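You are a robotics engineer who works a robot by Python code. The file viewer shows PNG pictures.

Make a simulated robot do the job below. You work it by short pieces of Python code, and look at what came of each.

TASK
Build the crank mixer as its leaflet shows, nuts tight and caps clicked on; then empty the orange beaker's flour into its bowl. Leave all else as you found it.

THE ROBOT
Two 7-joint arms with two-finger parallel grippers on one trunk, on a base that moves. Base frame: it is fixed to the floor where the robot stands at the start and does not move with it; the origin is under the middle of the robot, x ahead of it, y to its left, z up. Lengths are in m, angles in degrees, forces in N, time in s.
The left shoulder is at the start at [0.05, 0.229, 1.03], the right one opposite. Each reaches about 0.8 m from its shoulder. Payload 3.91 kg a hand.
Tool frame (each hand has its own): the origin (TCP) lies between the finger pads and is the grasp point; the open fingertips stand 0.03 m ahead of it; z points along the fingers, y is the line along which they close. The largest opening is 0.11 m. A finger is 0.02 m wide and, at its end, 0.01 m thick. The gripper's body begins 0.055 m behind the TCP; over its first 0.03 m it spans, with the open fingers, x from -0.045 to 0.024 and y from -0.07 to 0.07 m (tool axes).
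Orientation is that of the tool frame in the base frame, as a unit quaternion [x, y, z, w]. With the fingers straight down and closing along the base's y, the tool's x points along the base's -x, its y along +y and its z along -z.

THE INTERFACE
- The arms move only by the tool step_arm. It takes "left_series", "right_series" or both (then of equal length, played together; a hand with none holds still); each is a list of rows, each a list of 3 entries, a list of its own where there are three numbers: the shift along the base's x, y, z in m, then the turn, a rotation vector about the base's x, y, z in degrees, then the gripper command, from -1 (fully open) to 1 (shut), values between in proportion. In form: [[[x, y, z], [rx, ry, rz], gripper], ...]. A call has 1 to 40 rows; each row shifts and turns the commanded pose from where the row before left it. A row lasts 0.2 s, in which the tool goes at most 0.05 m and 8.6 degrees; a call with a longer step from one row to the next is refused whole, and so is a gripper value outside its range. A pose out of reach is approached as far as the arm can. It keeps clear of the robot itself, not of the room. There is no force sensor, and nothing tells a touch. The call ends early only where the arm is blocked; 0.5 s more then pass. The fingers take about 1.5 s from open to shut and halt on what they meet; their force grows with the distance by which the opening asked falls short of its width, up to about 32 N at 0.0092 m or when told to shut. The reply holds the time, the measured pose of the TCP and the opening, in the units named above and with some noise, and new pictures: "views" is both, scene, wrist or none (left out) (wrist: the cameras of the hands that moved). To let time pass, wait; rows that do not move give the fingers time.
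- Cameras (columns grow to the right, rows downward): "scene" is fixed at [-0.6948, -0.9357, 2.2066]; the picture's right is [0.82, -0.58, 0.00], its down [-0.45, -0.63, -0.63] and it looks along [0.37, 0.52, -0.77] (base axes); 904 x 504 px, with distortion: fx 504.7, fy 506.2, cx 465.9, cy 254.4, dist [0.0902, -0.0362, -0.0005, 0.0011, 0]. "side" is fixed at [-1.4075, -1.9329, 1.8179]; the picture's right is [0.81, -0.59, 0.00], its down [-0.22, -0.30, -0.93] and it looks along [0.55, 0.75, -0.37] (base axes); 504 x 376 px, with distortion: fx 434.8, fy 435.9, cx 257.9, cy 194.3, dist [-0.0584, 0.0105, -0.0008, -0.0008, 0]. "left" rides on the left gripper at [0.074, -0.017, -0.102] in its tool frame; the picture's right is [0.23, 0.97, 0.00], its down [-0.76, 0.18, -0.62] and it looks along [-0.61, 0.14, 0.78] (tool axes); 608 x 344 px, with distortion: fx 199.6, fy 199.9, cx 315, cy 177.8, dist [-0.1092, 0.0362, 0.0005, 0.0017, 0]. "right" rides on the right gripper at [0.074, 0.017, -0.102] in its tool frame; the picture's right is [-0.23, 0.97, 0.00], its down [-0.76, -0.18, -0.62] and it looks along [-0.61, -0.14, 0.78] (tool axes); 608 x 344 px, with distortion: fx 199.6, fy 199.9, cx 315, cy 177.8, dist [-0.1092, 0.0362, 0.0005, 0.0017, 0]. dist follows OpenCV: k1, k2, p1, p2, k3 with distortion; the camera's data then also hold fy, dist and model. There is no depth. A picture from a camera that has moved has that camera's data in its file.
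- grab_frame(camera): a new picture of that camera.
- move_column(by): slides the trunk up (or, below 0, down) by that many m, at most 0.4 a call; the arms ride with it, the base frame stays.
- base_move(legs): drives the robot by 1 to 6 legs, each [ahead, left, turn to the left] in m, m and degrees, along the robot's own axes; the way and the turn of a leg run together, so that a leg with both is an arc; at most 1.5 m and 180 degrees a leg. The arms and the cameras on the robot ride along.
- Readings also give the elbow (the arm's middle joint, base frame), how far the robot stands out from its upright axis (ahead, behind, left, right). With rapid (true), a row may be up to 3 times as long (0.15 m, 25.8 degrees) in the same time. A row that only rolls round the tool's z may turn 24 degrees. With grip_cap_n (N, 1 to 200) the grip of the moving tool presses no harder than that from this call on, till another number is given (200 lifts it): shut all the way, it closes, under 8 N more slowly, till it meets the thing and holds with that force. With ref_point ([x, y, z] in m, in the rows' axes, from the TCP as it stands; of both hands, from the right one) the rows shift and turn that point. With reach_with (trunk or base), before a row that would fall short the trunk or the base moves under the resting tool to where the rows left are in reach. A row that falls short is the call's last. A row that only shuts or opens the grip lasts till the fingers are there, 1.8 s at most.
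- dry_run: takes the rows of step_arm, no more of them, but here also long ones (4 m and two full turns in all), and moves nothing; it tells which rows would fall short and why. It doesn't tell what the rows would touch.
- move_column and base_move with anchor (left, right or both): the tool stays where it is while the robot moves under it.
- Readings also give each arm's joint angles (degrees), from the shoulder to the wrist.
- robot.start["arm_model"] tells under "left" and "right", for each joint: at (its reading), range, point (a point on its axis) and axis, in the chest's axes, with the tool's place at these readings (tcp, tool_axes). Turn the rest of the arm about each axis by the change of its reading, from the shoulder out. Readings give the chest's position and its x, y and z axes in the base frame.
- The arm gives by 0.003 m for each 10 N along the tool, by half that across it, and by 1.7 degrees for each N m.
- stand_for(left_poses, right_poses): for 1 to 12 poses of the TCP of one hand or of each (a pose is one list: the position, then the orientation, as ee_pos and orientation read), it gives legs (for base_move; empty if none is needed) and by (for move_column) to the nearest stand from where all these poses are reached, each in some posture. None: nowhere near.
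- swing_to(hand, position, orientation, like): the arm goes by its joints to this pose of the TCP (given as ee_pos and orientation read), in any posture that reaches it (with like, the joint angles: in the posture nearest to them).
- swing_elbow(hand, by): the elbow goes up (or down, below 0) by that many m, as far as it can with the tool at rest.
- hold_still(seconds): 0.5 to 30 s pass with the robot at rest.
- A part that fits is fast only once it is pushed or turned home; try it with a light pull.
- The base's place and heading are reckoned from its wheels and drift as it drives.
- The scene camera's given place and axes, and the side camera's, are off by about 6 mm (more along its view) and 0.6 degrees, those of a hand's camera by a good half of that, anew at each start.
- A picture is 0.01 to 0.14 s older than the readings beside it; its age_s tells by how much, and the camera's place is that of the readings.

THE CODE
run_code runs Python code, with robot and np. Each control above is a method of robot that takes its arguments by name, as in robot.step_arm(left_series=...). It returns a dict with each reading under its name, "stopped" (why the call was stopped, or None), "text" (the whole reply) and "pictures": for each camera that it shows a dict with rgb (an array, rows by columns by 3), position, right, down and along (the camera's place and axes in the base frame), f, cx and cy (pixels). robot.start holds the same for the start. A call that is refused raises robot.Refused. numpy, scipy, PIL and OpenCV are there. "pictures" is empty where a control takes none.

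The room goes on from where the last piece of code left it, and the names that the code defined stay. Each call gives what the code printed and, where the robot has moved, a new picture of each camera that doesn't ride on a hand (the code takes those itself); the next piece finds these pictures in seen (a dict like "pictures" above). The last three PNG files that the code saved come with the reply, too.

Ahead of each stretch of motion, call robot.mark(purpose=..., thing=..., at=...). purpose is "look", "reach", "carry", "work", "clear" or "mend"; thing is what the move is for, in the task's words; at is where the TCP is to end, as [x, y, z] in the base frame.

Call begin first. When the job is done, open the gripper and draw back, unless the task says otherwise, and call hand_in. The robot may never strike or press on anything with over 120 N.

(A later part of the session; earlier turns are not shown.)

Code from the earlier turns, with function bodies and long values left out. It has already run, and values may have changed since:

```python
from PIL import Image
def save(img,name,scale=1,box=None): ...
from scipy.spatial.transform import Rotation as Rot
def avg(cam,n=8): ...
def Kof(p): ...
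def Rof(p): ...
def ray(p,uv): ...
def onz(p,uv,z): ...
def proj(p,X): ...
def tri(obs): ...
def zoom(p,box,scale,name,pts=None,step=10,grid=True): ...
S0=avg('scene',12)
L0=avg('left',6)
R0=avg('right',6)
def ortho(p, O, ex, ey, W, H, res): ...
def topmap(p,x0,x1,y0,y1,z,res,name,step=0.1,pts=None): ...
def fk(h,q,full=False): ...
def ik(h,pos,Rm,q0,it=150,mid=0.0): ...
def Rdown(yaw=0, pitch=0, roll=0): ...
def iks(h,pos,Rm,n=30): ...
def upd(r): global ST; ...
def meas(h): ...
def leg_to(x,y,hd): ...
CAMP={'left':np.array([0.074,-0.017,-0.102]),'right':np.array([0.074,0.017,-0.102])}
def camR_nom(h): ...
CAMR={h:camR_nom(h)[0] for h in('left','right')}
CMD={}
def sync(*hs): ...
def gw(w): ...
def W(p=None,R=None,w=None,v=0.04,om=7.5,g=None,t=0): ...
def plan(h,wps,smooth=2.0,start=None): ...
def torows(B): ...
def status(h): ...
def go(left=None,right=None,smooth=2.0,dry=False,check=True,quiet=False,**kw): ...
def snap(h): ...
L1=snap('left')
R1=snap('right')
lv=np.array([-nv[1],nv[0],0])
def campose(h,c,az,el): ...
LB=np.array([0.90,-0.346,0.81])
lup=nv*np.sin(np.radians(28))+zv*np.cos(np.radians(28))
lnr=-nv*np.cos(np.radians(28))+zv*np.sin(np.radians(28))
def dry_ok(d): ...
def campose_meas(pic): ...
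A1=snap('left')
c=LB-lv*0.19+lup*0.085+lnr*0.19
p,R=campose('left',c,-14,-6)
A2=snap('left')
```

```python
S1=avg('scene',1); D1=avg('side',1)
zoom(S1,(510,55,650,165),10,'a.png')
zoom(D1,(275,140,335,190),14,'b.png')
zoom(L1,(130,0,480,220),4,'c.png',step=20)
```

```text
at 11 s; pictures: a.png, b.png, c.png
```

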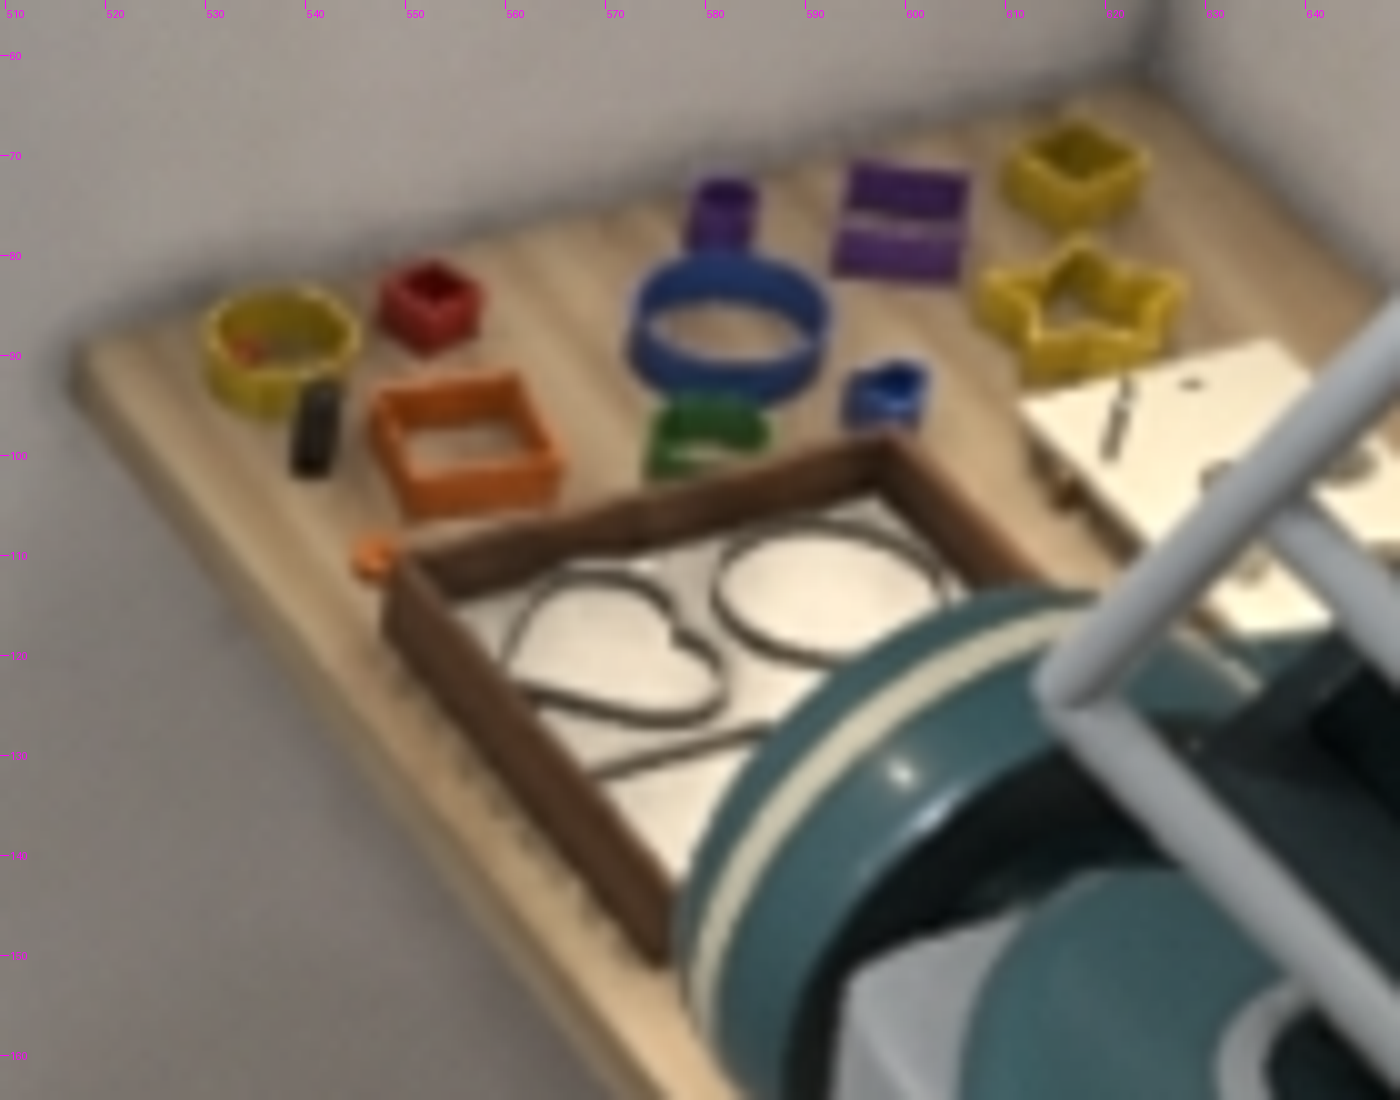

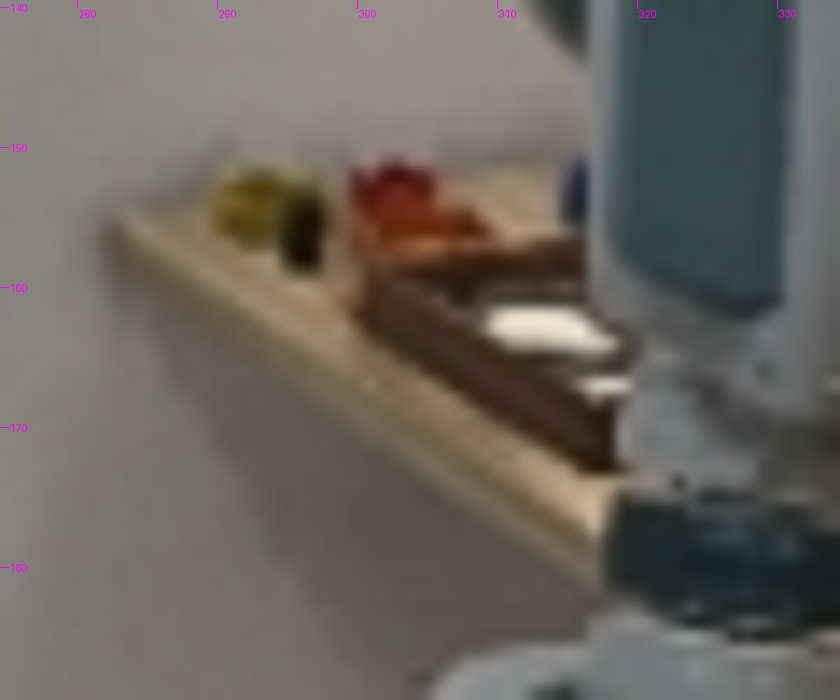

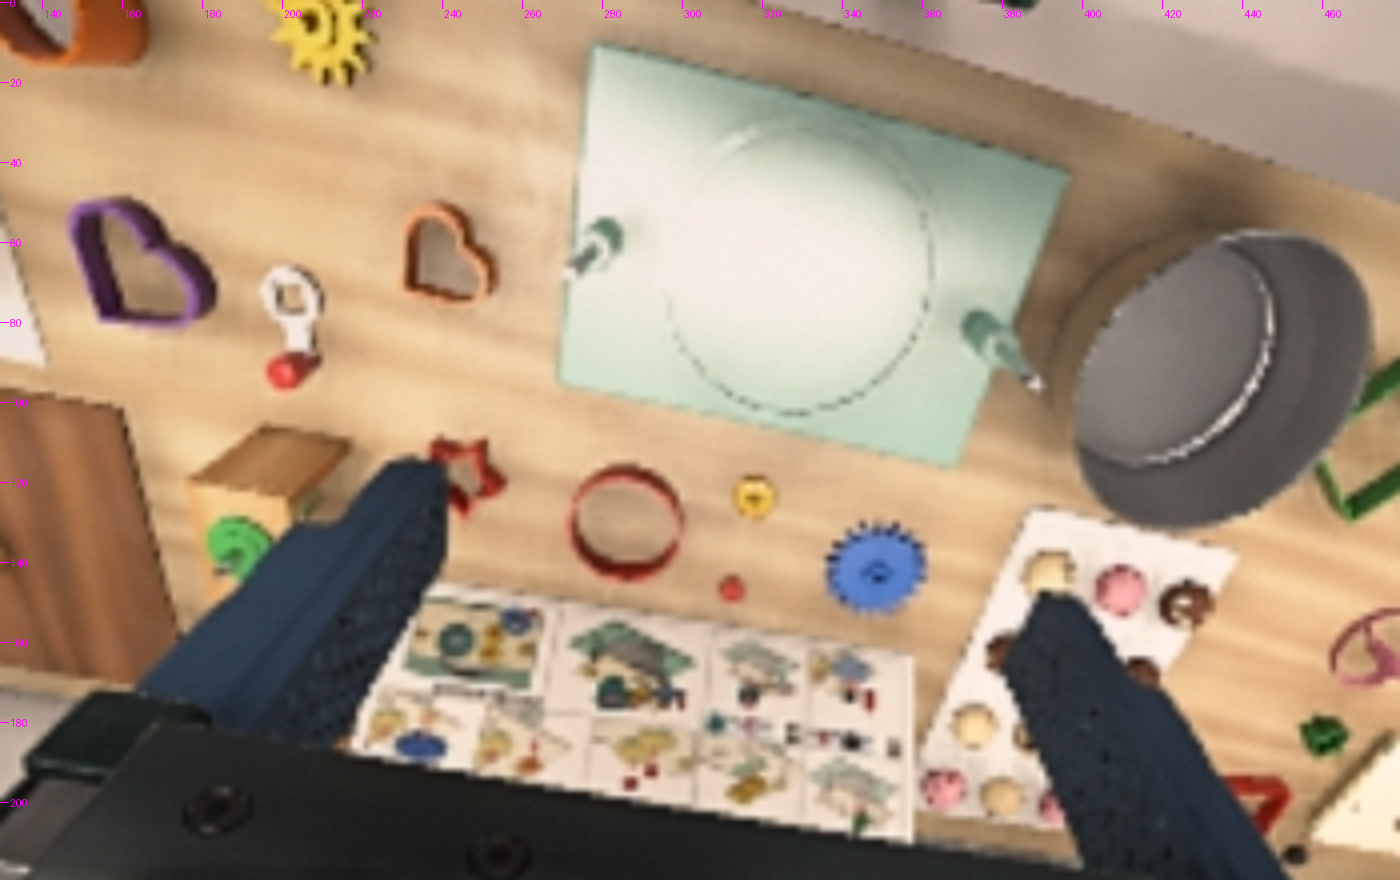

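```python
topmap(L1,0.35,1.05,-1.5,-0.3,0.818,0.0008,'a.png')
topmap(S1,0.6,1.35,-0.1,0.75,0.815,0.0007,'b.png')
```

```text
at 11 s; pictures: a.png, b.png
```

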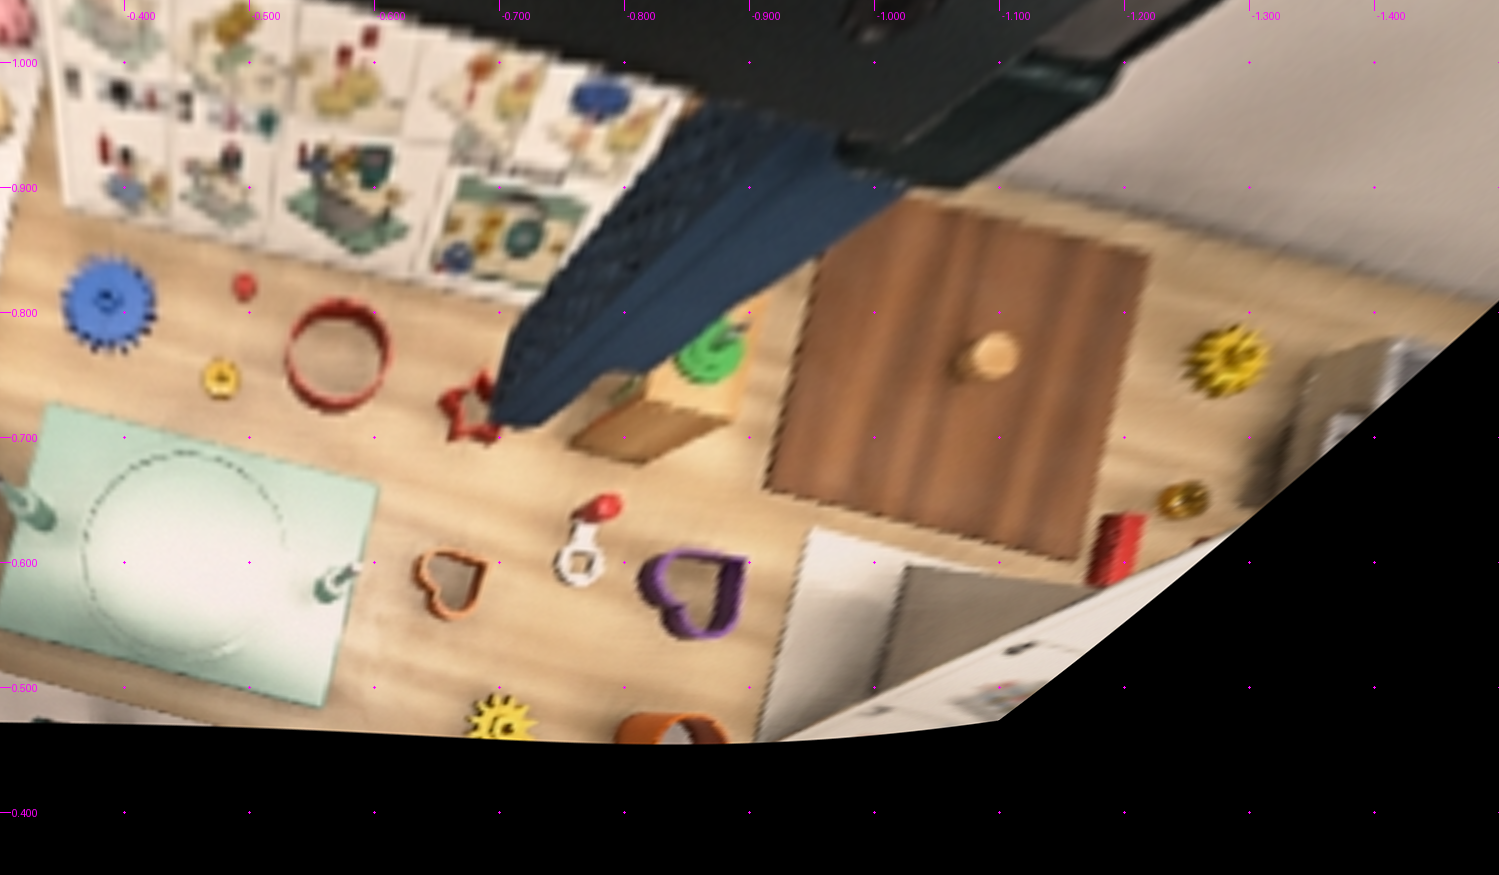

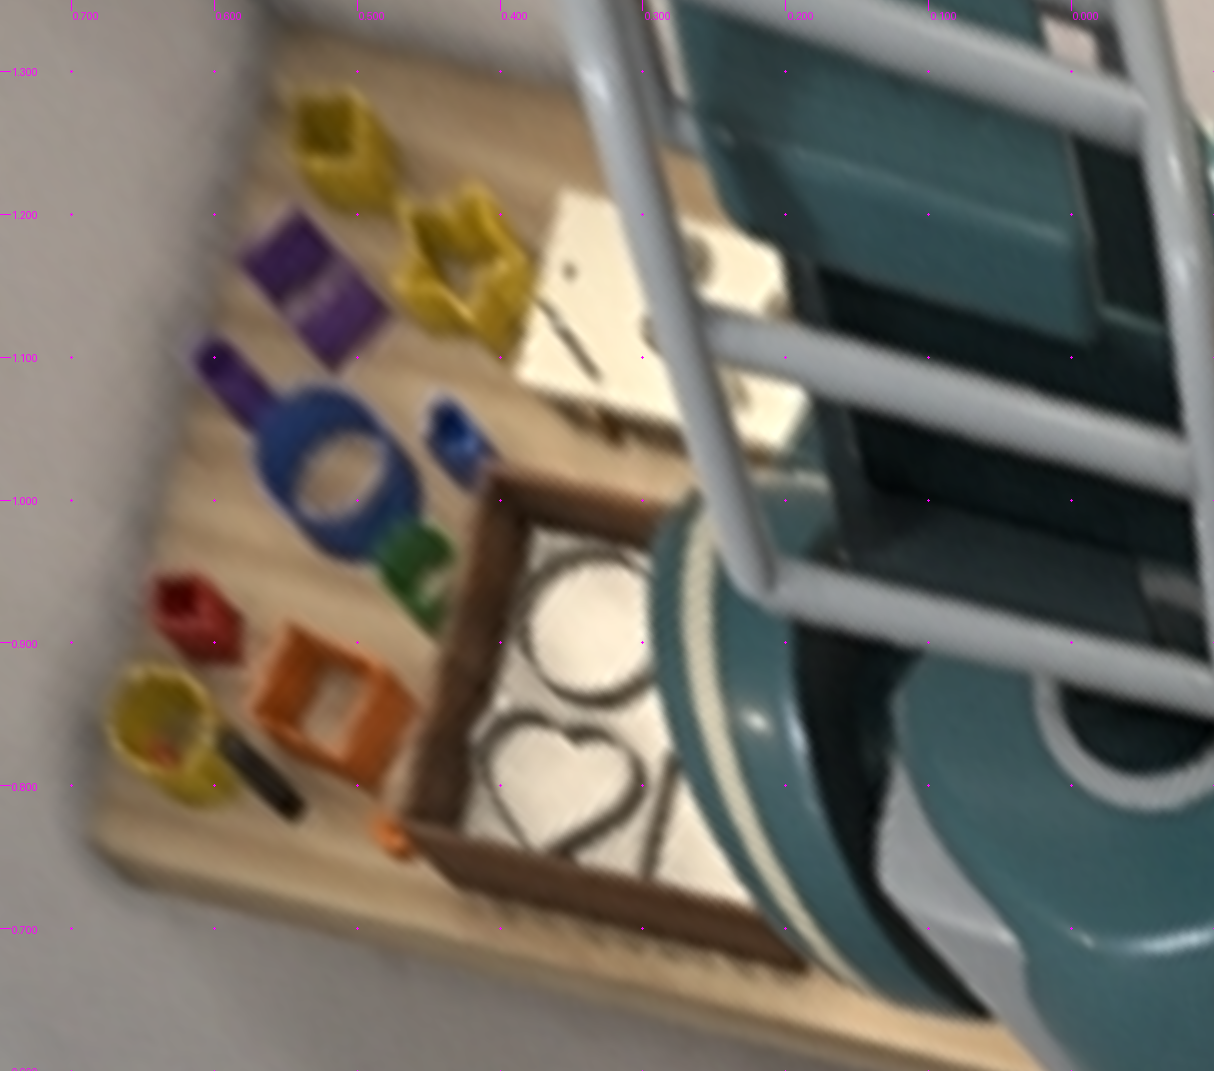

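```python
def toolcam(h,pic=None):
    # camera in the tool frame
    p=dict(L0); Rc=CAMR[h]; p['position']=CAMP[h]; p['right'],p['down'],p['along']=Rc.T
    if pic is not None: p['rgb']=pic['rgb']
    return p
def fingerpts(w):
    return np.array([[x,s*y,z] for s in(1,-1) for x in(-0.01,0.01) for y in(w/2,w/2+0.01) for z in(0.03,)]+[[x,s*w/2,z] for s in(1,-1) for x in(-0.01,0.01) for z in(0.02,0.01,0,-0.01,-0.02,-0.03)])
zoom(toolcam('left',L0),(160,100,460,240),5,'a.png',proj(toolcam('left'),fingerpts(0.11)))
zoom(toolcam('right',R0),(170,100,480,240),5,'b.png',proj(toolcam('right'),fingerpts(0.11)))
```

```text
at 11 s; pictures: a.png, b.png
```

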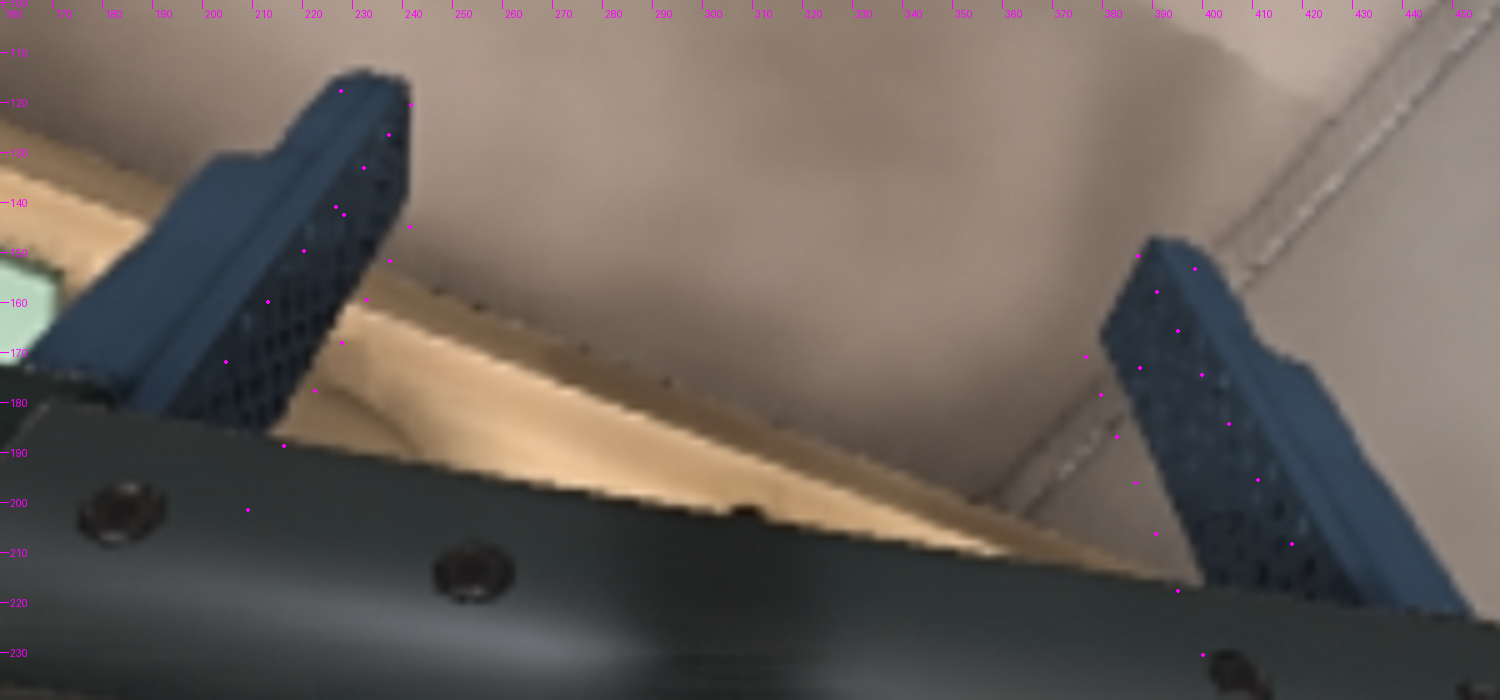

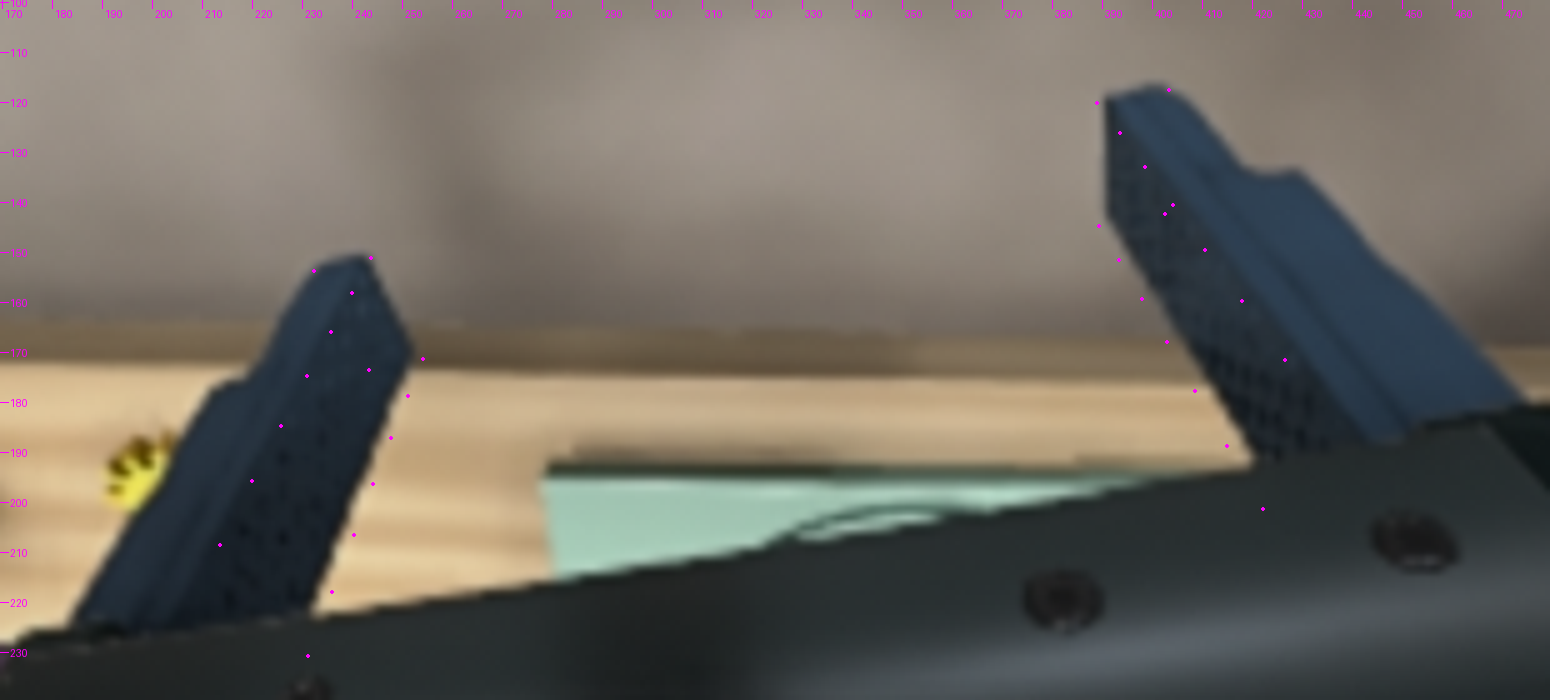

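```python
def multi(items,name,scale=12,step=5,cols=4,gain=1.0):
    ims=[]
    for it in items:
        p,box=it[0],it[1]
        img=p['rgb'] if isinstance(p,dict) else p
        if gain!=1: img=np.clip(255*(img/255.)**(1/gain),0,255).astype(np.uint8)
        zoom(img,box,scale,'_t.bmp',it[2] if len(it)>2 else None,step=step); ims.append(Image.open('_t.bmp').copy())
    w=max(i.width for i in ims);h=max(i.height for i in ims);cols=min(cols,len(ims))
    M=Image.new('RGB',(cols*(w+4),((len(ims)+cols-1)//cols)*(h+4)))
    for k,i in enumerate(ims): M.paste(i,((k%cols)*(w+4),(k//cols)*(h+4)))
    M.save(name)
multi([(A2,(220,108,250,150)),(A2,(372,138,402,180)),(R1,(230,142,260,184)),(R1,(380,110,410,152))],'a.png',12,gain=1.5)
multi([(L0,(170,190,200,215)),(L0,(240,200,270,225)),(L0,(392,222,422,247)),(L0,(442,228,472,253)),(R0,(166,234,196,259)),(R0,(215,228,245,253)),(R0,(367,208,397,233)),(R0,(437,195,467,220))],'b.png',12,gain=2)
```

```text
at 11 s; pictures: a.png, b.png
```

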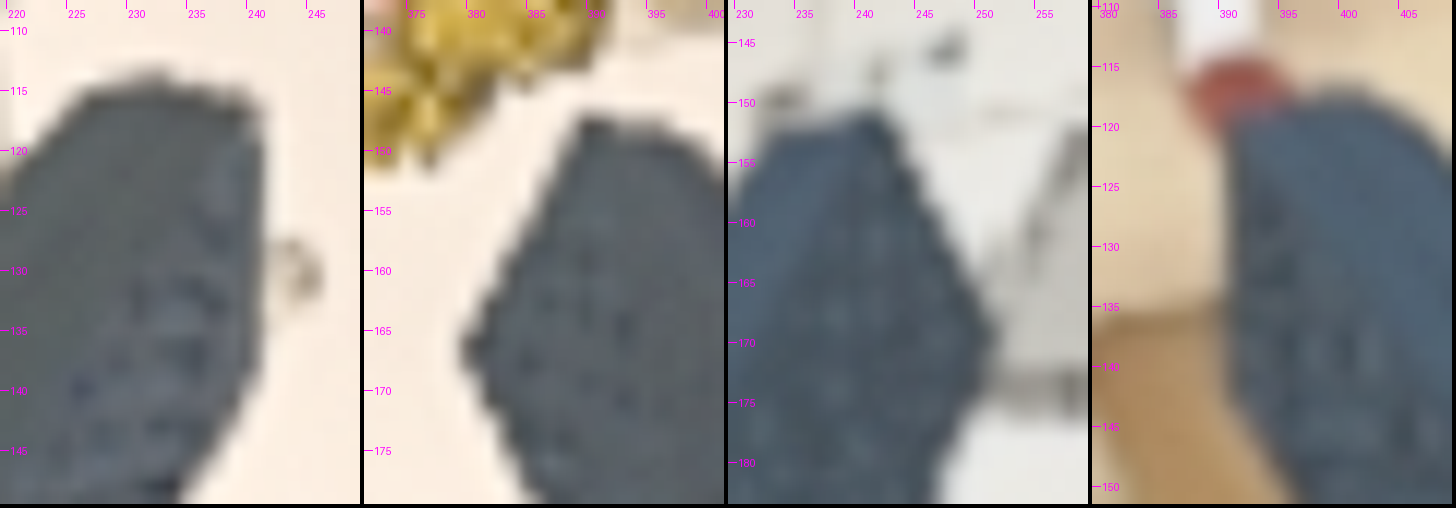

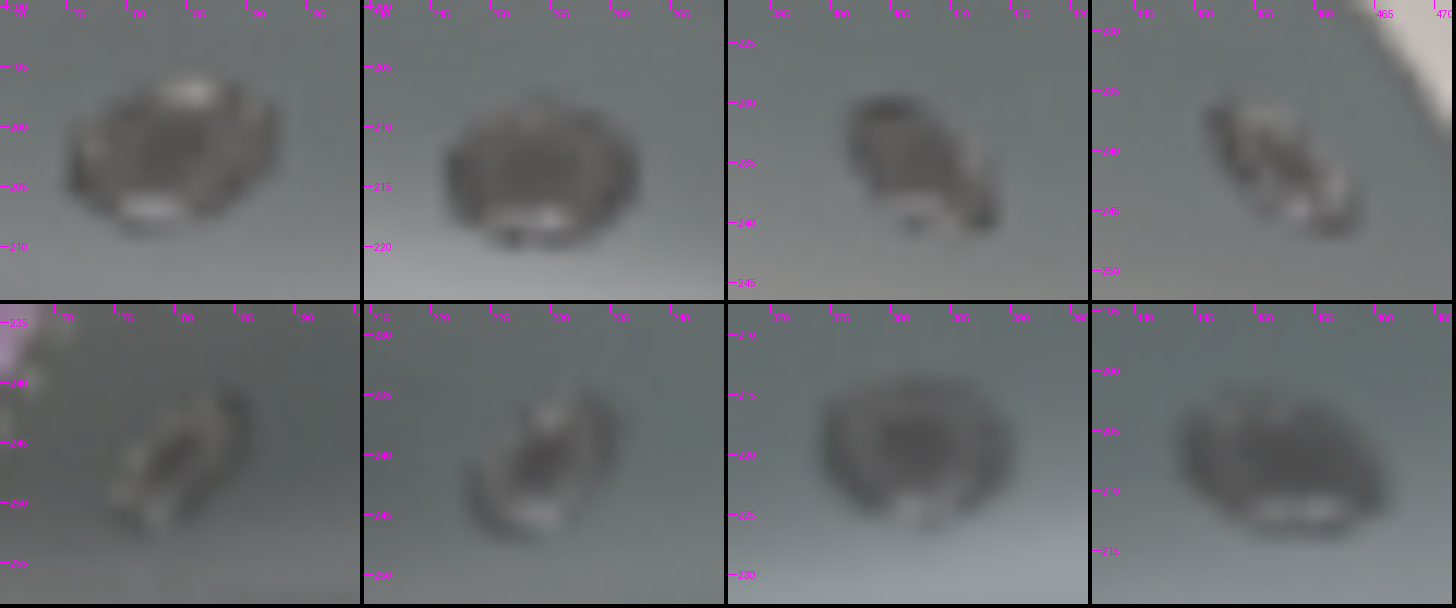

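```python
from scipy.optimize import least_squares
def projc(c):
    x=c[...,0]/c[...,2];y=c[...,1]/c[...,2];r2=x*x+y*y
    k1,k2,p1,p2=-0.1092,0.0362,0.0005,0.0017
    f=1+k1*r2+k2*r2*r2
    return np.stack([199.6*(x*f+2*p1*x*y+p2*(r2+2*x*x))+315,199.9*(y*f+p1*(r2+2*y*y)+2*p2*x*y)+177.8],-1)
# exact-ish nominal mounts (symmetric)
a_=np.array([-0.074,0.017,0.095]); a_=np.array([-0.6080,0.1412,0.7813]); a_/=np.linalg.norm(a_)
r_=np.array([a_[1],-a_[0],0]); r_/=np.linalg.norm(r_)
print('given',CAMR['left'].T,CAMR['right'].T)
RN={'left':np.array([r_,np.cross(a_,r_),a_]).T}
Mi=np.diag([1,-1,1.]); RN['right']=Mi@RN['left']@np.diag([-1,1,1.])
print(RN['left'].T,RN['right'].T)
FOBS={'left':np.array([(241.4,116.0),(241.0,139.5),(389.4,147.0),(379.3,166.5),(184,202),(254,214),(407,235),(457,241.5)]),
      'right':np.array([(242.4,150.5),(252.0,169.3),(390.3,118.8),(390.7,142.3),(180.3,246.7),(229.3,240.8),(382.3,219.6),(452.2,207.8)])}
def mount(h,m): return CAMP[h]+m[:3], Rot.from_rotvec(m[3:6]).as_matrix()@RN[h]
def fres(x):
    g=x[12:]; hw=0.01+g[0]; y=0.055+g[1]; z=0.03+g[2]
    X=np.array([[hw,-y,z],[-hw,-y,z],[hw,y,z],[-hw,y,z],[g[3],-g[4],g[5]],[g[6],-g[7],g[8]],[g[6],g[7],g[8]],[g[3],g[4],g[5]]])
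    out=[]
    for i,h in enumerate(('left','right')):
        t,R=mount(h,x[6*i:6*i+6]); out.append(((projc((X-t)@R)-FOBS[h])/0.4).ravel())
        out.append(x[6*i:6*i+3]/0.002); out.append(x[6*i+3:6*i+6]/np.radians(0.25))
    out.append(g[:3]/0.0005); out.append((g[[3,6]]-0.024)/0.003)
    return np.concatenate(out)
x0=np.r_[np.zeros(15),0.024,0.05,-0.06,0.024,0.03,-0.06]
s=least_squares(fres,x0,x_scale=1e-3); XF=s.x
print('left',XF[:3]*1000,np.degrees(XF[3:6]),'right',XF[6:9]*1000,np.degrees(XF[9:12]),'geom',XF[12:]*1000)
print(s.fun.round(1)); print('sd',np.sqrt(np.diag(np.linalg.inv(s.jac.T@s.jac)))[:15]*1000)
R2=snap('right'); print(R1['position'],R2['position'],R1['tcp'][0],R2['tcp'][0])
```

```text
given [[ 0.2249  0.9744 -0.0004]
 [-0.7619  0.1756 -0.6235]
 [-0.6074  0.1405  0.7818]] [[-0.2282  0.9736  0.0008]
 [-0.7616 -0.178  -0.6232]
 [-0.6066 -0.1428  0.7821]]
[[ 0.2262  0.9741  0.    ]
 [-0.761   0.1767 -0.6242]
 [-0.608   0.1412  0.7813]] [[-0.2262  0.9741  0.    ]
 [-0.761  -0.1767 -0.6242]
 [-0.608  -0.1412  0.7813]]
left [-3.4242 -0.81   -0.1347] [-0.2475 -0.1184  0.0363] right [-1.3167 -1.0897  0.5994] [-0.1788 -0.0628 -0.0774] geom [ -0.5947   0.5701  -0.029   23.3317  45.5496 -63.6603  23.1006  25.1407
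 -63.4796]
[ 0.1 -0.1  0.2  0.2  0.3  0.3  0.4  0.1 -0.3  0.3  0.  -0.6  0.4  0.7
 -0.7 -0.5 -1.7 -0.4 -0.1 -1.  -0.5  0.1  0.3 -0.7  0.9  0.3  0.4  0.2
 -0.2 -0.1 -0.8  0.2  0.5  0.3 -0.1 -0.3 -0.3 -0.  -0.7 -0.5  0.3 -0.7
 -0.3 -0.3 -1.2  1.1 -0.1 -0.2 -0.3]
sd [0.6148 0.4606 0.9385 2.1553 3.1257 2.3058 0.623  0.4247 0.9364 1.9945
 3.1371 2.2751 0.1295 0.3686 0.4821]
[ 0.3972 -0.8505  1.2734] [ 0.3977 -0.852   1.2741] [ 0.4638 -0.8871  1.1716] [ 0.4642 -0.8877  1.1723]
at 11 s; pictures: none, as the robot has not moved
```

```python
MOUNT={'left':XF[:6].copy(),'right':XF[6:12].copy()}
def handpose(pic):
    if 'pose' in pic: return pic['pose']
    h=pic['hand']; Rt=Rof(pic['raw'] if 'raw' in pic else pic)@RN[h].T
    c=np.array((pic['raw'] if 'raw' in pic else pic)['position'])
    p1=c-Rt@CAMP[h]; p2,R2_=pic['tcp']
    Rm=Rot.from_matrix([Rt,R2_]).mean().as_matrix()
    return (p1+p2)/2,Rm
def cal(pic,pose=None):
    if 'raw' not in pic: pic['raw']={k:np.array(pic[k]) for k in('position','right','down','along')}
    if pose is not None: pic['pose']=pose
    p,R=handpose(pic); t,Rc=mount(pic['hand'],MOUNT[pic['hand']])
    pic['position']=p+R@t; pic['right'],pic['down'],pic['along']=(R@Rc).T
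    return pic
_snap0=snap
def snap(h):
    p=_snap0(h)
    if h in CMD:
        cal(p); hp,hR=handpose(p)
        print('snap',p['id'],h,'pose-cmd mm',((hp-CMD[h][0])*1000).round(1),Rot.from_matrix(hR@CMD[h][1].T).as_rotvec(degrees=True).round(2))
    return p
for p in (L1,R1,A1,A2,R2): cal(p)
def toolcam(h,pic=None):
    p=dict(L0); t,Rc=mount(h,MOUNT[h]); p['position']=t; p['right'],p['down'],p['along']=Rc.T
    if pic is not None: p['rgb']=pic['rgb']
    return p
def circ(c,r,a0=0,a1=360,n=48,R=None):
    a=np.radians(np.linspace(a0,a1,n,endpoint=(a1-a0)%360!=0)); d=np.c_[r*np.cos(a),r*np.sin(a),0*a]
    if R is not None: d=d@R.T
    return np.array(c)+d
def seg(a,b,n=12): return np.linspace(np.array(a,float),np.array(b,float),n)
def sil(p,c0,c1,r0,r1=None,n=10):
    c0=np.array(c0,float);c1=np.array(c1,float); r1=r0 if r1 is None else r1
    ax=(c1-c0)/np.linalg.norm(c1-c0); v=np.array(p['position'])-c0; v-=ax*(v@ax); d=np.linalg.norm(v); v/=d; t=np.cross(ax,v)
    ca=r0/d; sa=np.sqrt(1-ca*ca)
    return [seg(c0+r0*(ca*v+s*sa*t),c1+r1*(ca*v+s*sa*t),n) for s in(1,-1)]
from scipy.ndimage import map_coordinates, gaussian_filter
def edges(p,X,rng_=3,pol=None,minstr=6):
    uv=proj(p,X).reshape(-1,2); t=np.gradient(uv,axis=0); t/=np.linalg.norm(t,axis=1)[:,None]+1e-9; n=np.c_[t[:,1],-t[:,0]]
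    if 'sm' not in p: p['sm']=gaussian_filter(p['rgb'].astype(float),(0.5,0.5,0))
    s=np.arange(-rng_-0.5,rng_+0.51,0.125)
    prof=0
    for o in(-0.7,0,0.7):
        Q=uv[:,None]+s[None,:,None]*n[:,None]+o*t[:,None]
        prof=prof+np.stack([map_coordinates(p['sm'][...,c],[Q[...,1],Q[...,0]],order=1,mode='nearest') for c in range(3)],-1)/3
    g=prof[:,8:]-prof[:,:-8]; sc=s[4:-4]
    if pol is None: G=np.linalg.norm(g,axis=-1)
    else: G=np.clip(g@np.array(pol,float) if np.ndim(pol) else pol*g.sum(-1)/1.73,0,None)
    G=gaussian_filter(G,(0,2),mode='nearest')
    k=(G*np.exp(-0.5*(sc/(1.2*rng_))**2)).argmax(1); st=G[np.arange(len(k)),k]
    H,Wd=p['rgb'].shape[:2]
    ok=(st>minstr)&(k>0)&(k<len(sc)-1)&(uv[:,0]>2)&(uv[:,0]<Wd-3)&(uv[:,1]>2)&(uv[:,1]<H-3)
    if 'mask' in p: ok&=p['mask'][np.clip(uv[:,1].round().astype(int),0,H-1),np.clip(uv[:,0].round().astype(int),0,Wd-1)]
    return uv+sc[k][:,None]*n,n,ok
def fit(model,x0,prior=None,rngs=(4,3,2,1.5),verbose=True):
    # model(x)-> list of (pic, X[,pol]); prior: sigma per parameter
    x=np.array(x0,float); x0=x.copy(); pr=np.array(prior if prior is not None else [0.02]*len(x),float)
    for rg in rngs:
        E=[edges(m[0],m[1],rg,m[2] if len(m)>2 else None) for m in model(x)]
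        def res(y):
            out=[(((proj(m[0],m[1]).reshape(-1,2)-e)*n).sum(1))[ok]/0.5 for m,(e,n,ok) in zip(model(y),E)]
            return np.concatenate(out)
        def res2(y):
            r=res(y); r=np.sign(r)*np.sqrt(2*np.log1p(r*r/2))
            return np.r_[r,(y-x0)/pr]
        s=least_squares(res2,x,x_scale=np.minimum(pr,1e-3),diff_step=None); x=s.x
    r=res(x)*0.5
    sd=np.sqrt(np.diag(np.linalg.inv(s.jac.T@s.jac)))
    if verbose: print('fit',x.round(4),'sd mm',(sd*1000).round(2),'n',len(r),'med px',np.median(np.abs(r)).round(2))
    return x
def mpts(model,x,p): return np.vstack([proj(m[0],m[1]).reshape(-1,2) for m in model(x) if m[0] is p])
zoom(L1,(260,0,480,140),6,'a.png')
zoom(R1,(455,0,608,110),8,'b.png')
print(tri([(L1,(272,68)),(R1,(548,51))]), tri([(L1,(269.3,94.5)),(R1,(464.5,95))]))
```

```text
(array([ 0.5808, -0.5602,  0.9439]), [array([ 0.1, -0.4]), array([-0.2,  0.6])]) (array([ 0.6646, -0.6021,  0.8183]), [array([-0.1,  0.2]), array([ 0. , -0.2])])
at 11 s; pictures: a.png, b.png
```

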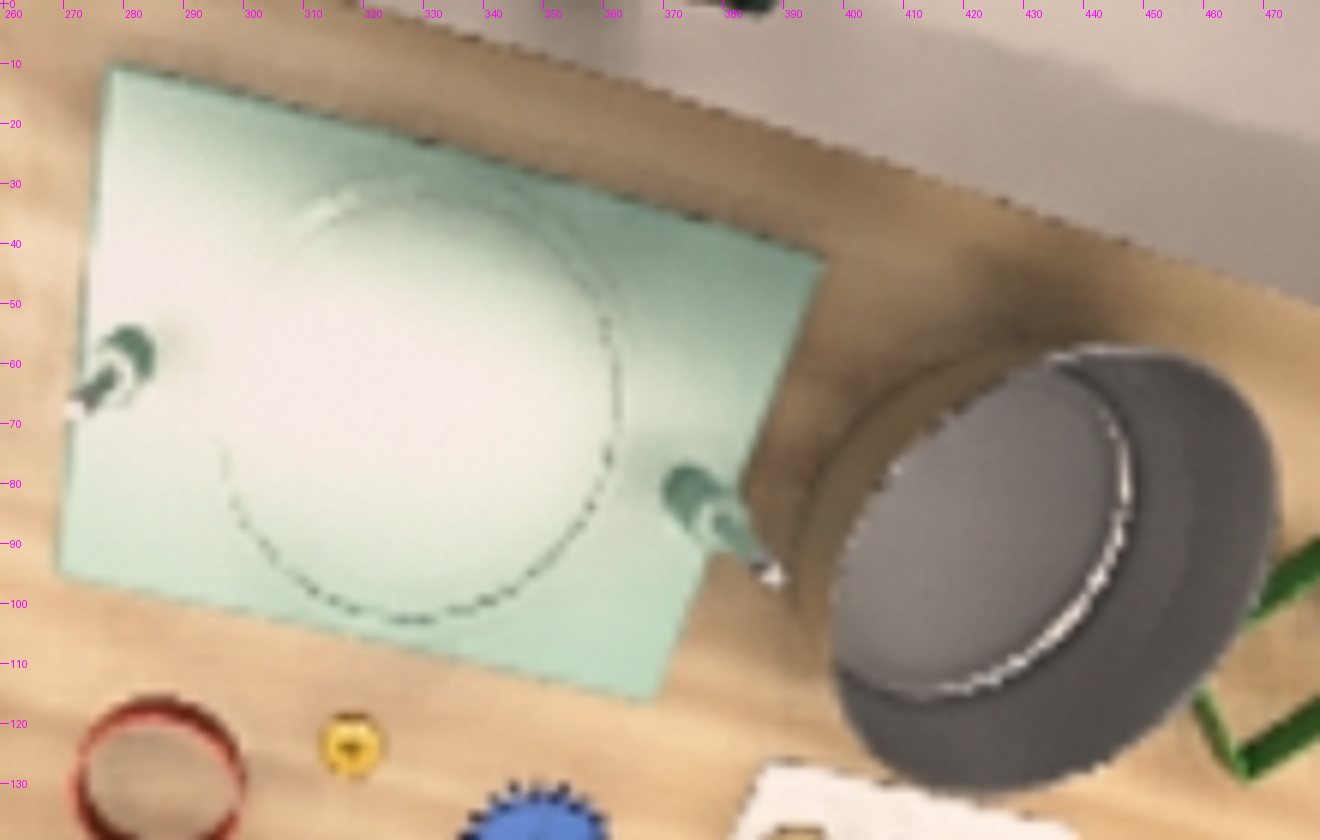

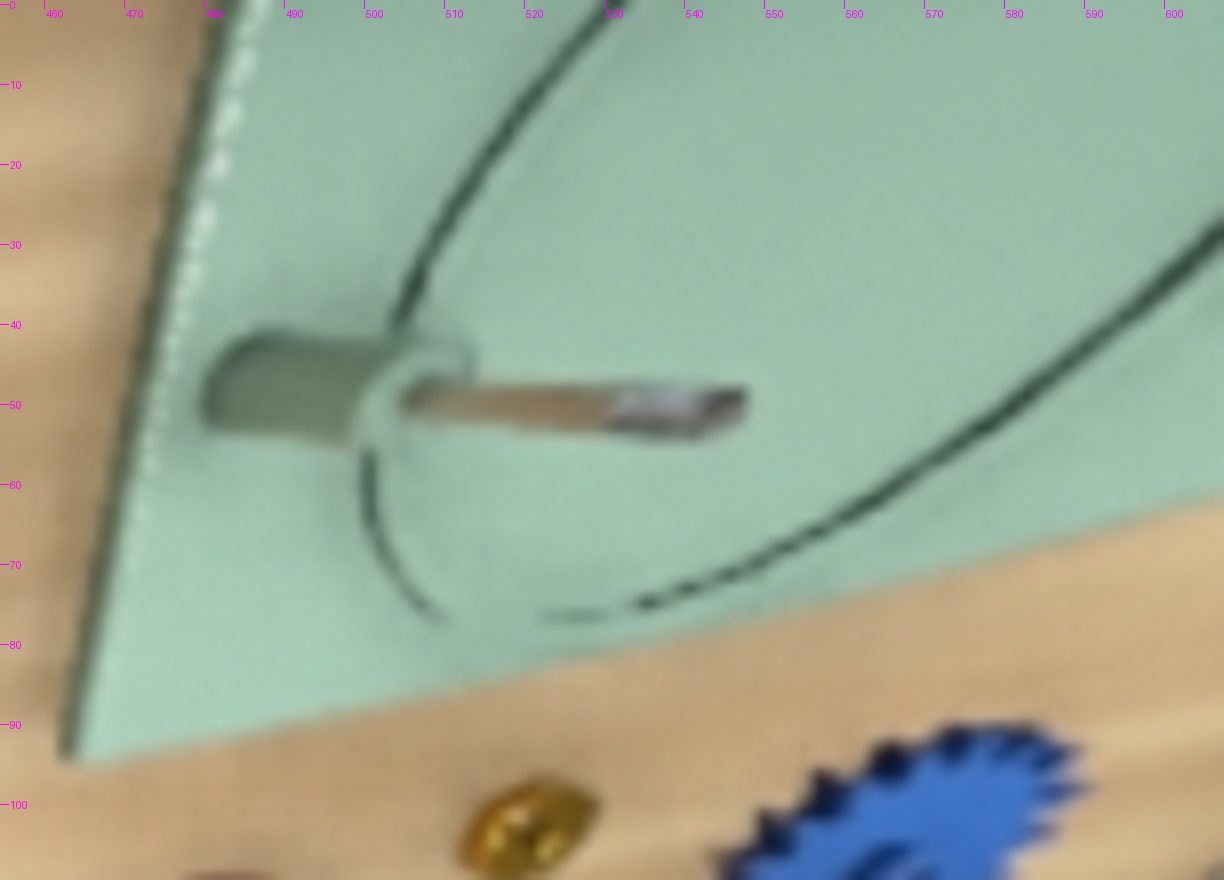

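```python
def fitpts(model,x0,prior=None):
    # model(x)-> list of (pic, dense curve, clicked pixels)
    x0=np.array(x0,float); pr=np.array(prior if prior is not None else [0.05]*len(x0))
    def res(x):
        out=[]
        for p,X,uv in model(x):
            c=proj(p,X).reshape(-1,2); uv=np.array(uv,float).reshape(-1,2)
            if len(c)==1: out.append((c-uv).ravel()); continue
            a=c[:-1];d=c[1:]-a
            t=np.clip(((uv[:,None]-a)*d).sum(-1)/(d*d).sum(-1),0,1); e=uv[:,None]-a-t[...,None]*d
            k=np.linalg.norm(e,axis=-1).argmin(1); i=np.arange(len(uv)); ee=e[i,k]
            out.append(np.sign(ee[:,0]*d[k,1]-ee[:,1]*d[k,0])*np.linalg.norm(ee,axis=1))
        return np.r_[np.concatenate(out)/0.5,(x-x0)/pr]
    s=least_squares(res,x0,x_scale=1e-3); sd=np.sqrt(np.diag(np.linalg.inv(s.jac.T@s.jac)))
    print('fitpts',s.x.round(4),'sd mm',(sd*1000).round(1),'res',(s.fun[:-len(x0)]*0.5).round(1))
    return s.x
rim=[(445,57),(460,60.5),(469,68),(473,82),(470,98),(459,114),(443,127),(424,132),(408,127),(399,114),(398,99),(406,81),(419,67)]
bot=[(420,58),(405,66),(395,80),(392,94)]
inb=[(440,64),(447.5,82),(442,98),(428,112),(412,116),(402,113)]
xb=fitpts(lambda x:[(L1,circ([x[0],x[1],x[2]],x[3],n=200),rim),(L1,circ([x[0],x[1],0.81],x[4],n=200),bot),(L1,circ([x[0],x[1],0.813],x[4]-0.003,n=200),inb)],[0.67,-0.2,0.895,0.08,0.075])
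ring=[(361,55),(363,68),(361,77),(353,91),(340,100),(328,103),(316,101),(303,92),(297,79)]
ringR=[(531,1),(516,20),(504,39),(500.5,60),(504,71),(535,75),(560,66),(590,43),(606,29)]
xr=fitpts(lambda x:[(L1,circ([x[0],x[1],0.819],x[2],n=200),ring),(R1,circ([x[0],x[1],0.819],x[2],n=200),ringR)],[0.61,-0.44,0.08])
print(onz(L1,[(277.5,10),(397,42.5),(368,116.5),(269,95)],0.818))
print(onz(L1,[(388,96),(271.5,68)],0.944))
zoom(S0,(620,165,690,230),12,'a.png',step=5)
```

```text
fitpts [ 0.6606 -0.2071  0.8907  0.0857  0.0749] sd mm [0.4 0.6 1.2 0.4 0.4] res [-0.3  0.2 -0.3 -0.3 -0.4  0.5  0.1  0.2  0.5  0.4 -0.2  0.1 -0.2 -0.5
 -0.5  0.2  0.6  1.   0.4  0.2 -0.5 -0.6 -0.6]
fitpts [ 0.6113 -0.4478  0.0822] sd mm [0.5 0.4 0.3] res [ 0.4 -0.1  0.3  0.6  1.   0.5  0.1 -0.3  0.5 -0.2  0.5 -0.6 -0.1 -0.2
  1.  -1.7 -0.7 -0.7]
[[ 0.4873 -0.5576  0.818 ]
 [ 0.5539 -0.2922  0.818 ]
 [ 0.7326 -0.3383  0.818 ]
 [ 0.6655 -0.603   0.818 ]]
[[ 0.639  -0.3368  0.944 ]
 [ 0.5814 -0.5614  0.944 ]]
at 11 s; pictures: a.png
```

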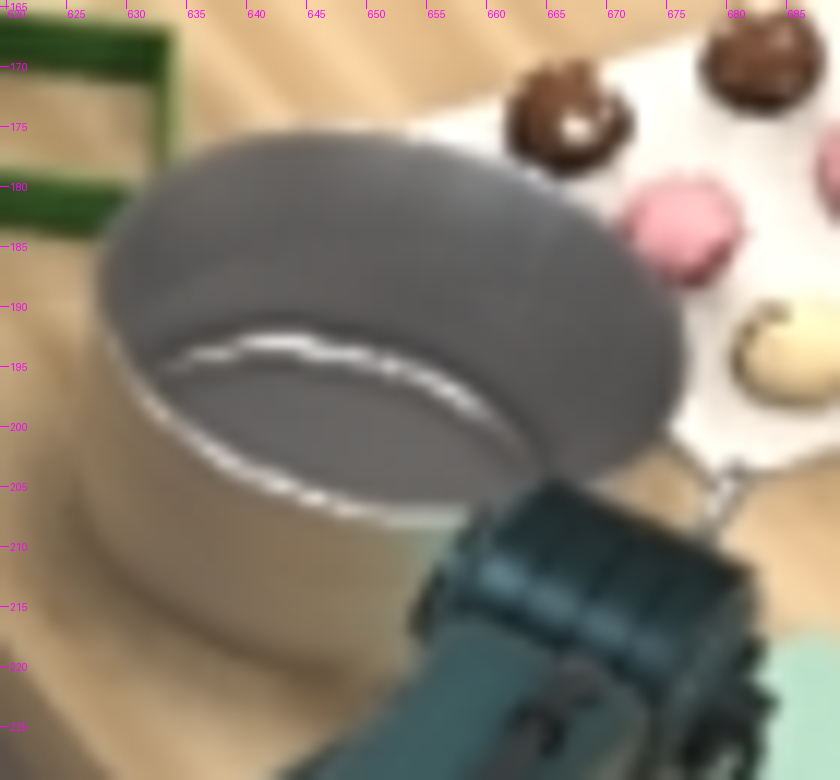

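```python
HD=-14.3
def dirv(a): return np.array([np.cos(np.radians(a)),np.sin(np.radians(a)),0])
bc=np.array([0.6606,-0.2071,0.8907])
g=bc+0.083*dirv(HD+135)
robot.mark(purpose='reach',thing='bowl',at=(g+[0,0,-0.005]).tolist())
go(left=[W([0.76,-0.43,1.05],Rdown(HD+5,22)),W(g+[0,0,0.11],Rdown(HD+45),w=0.05)])
B1=snap('left')
zoom(B1,(0,0,608,240),2.5,'a.png',proj(B1,np.vstack([circ(bc,0.0857),circ([bc[0],bc[1],0.81],0.075)])),step=20)
```

```text
left at [ 0.6188 -0.1352  1.0007] meas-cmd mm [ 0.6  0.5 -0. ] rot [0.1 0.1 0.2] w 0.0503 q [  96.   86. -106.  138.  -97.   83.  -82.] t 14.9
snap 5 left pose-cmd mm [ 0.5 -0.2  0.4] [0.03 0.16 0.22]
at 15 s; pictures: scene, side, a.png
```

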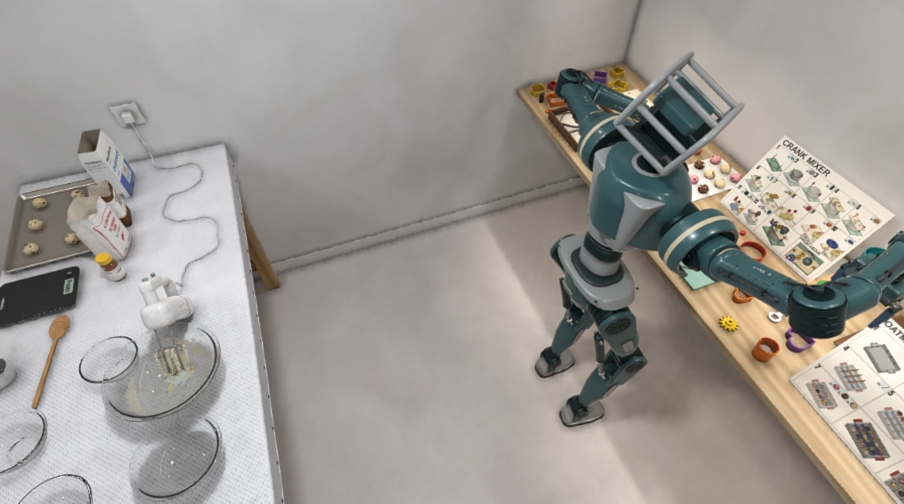

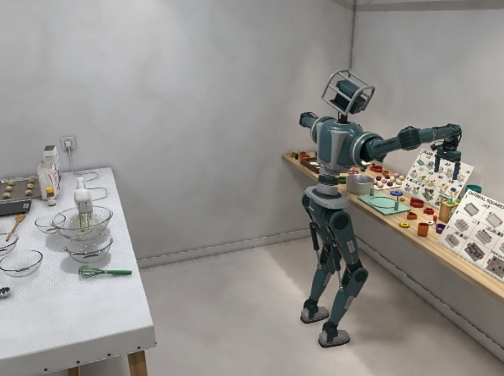

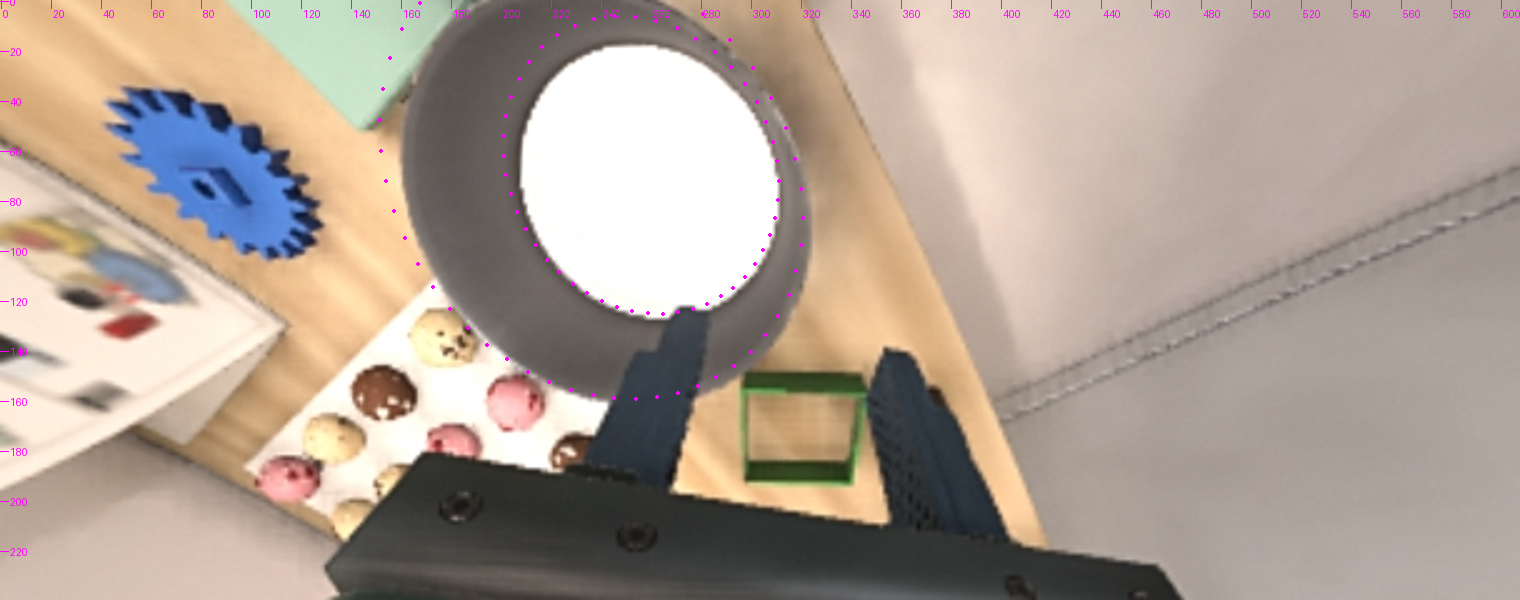

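```python
rimB=[(185,1),(167,25),(160.5,60),(166,95),(186,131),(215,153),(238,160),(290,152),(313,129),(323.5,95),(320,64)]
botB=[(250,17),(222,27),(208,60),(213,91),(235,118),(260,127),(295,115),(311,80),(303,51),(281,26)]
xb=fitpts(lambda x:[(L1,circ([x[0],x[1],x[2]],x[3],n=200),rim),(B1,circ([x[0],x[1],x[2]],x[3],n=200),rimB),(B1,circ([x[0],x[1],x[5]],x[4],n=200),botB),(L1,circ([x[0],x[1],x[5]],x[4],n=200),inb)],[0.66,-0.2,0.895,0.08,0.075,0.813])
def bm(x): return [(L1,circ(x[:3],x[3],-100,150,50)),(B1,circ(x[:3],x[3],-85,40,30)),(B1,circ(x[:3],x[3],85,150,14)),(B1,circ([x[0],x[1],x[5]],x[4],90,400,50))]
xb2=fit(bm,xb,[.005]*6,(2,1.5,1.5))
zoom(B1,(140,0,340,180),6,'a.png',mpts(bm,xb2,B1))
```

```text
fitpts [ 0.6652 -0.2012  0.8821  0.0882  0.0724  0.8048] sd mm [0.3 0.2 0.6 0.3 0.3 1.2] res [-0.8 -0.1 -0.3  0.1  0.2  1.3  1.   1.2  1.3  0.8 -0.2 -0.2 -0.7 -0.8
  0.6  1.3 -0.1 -2.1 -1.8 -0.4  0.7  0.8  0.1 -0.4  0.4 -0.6  0.9  0.1
 -0.8 -0.8 -0.1 -0.9  0.5  0.3  0.1  0.6  0.8  0.2 -0.  -0.3]
fit [ 0.6655 -0.2003  0.8813  0.0881  0.0727  0.8037] sd mm [0.22 0.11 0.4  0.18 0.21 0.77] n 141 med px 0.24
at 15 s; pictures: a.png
```

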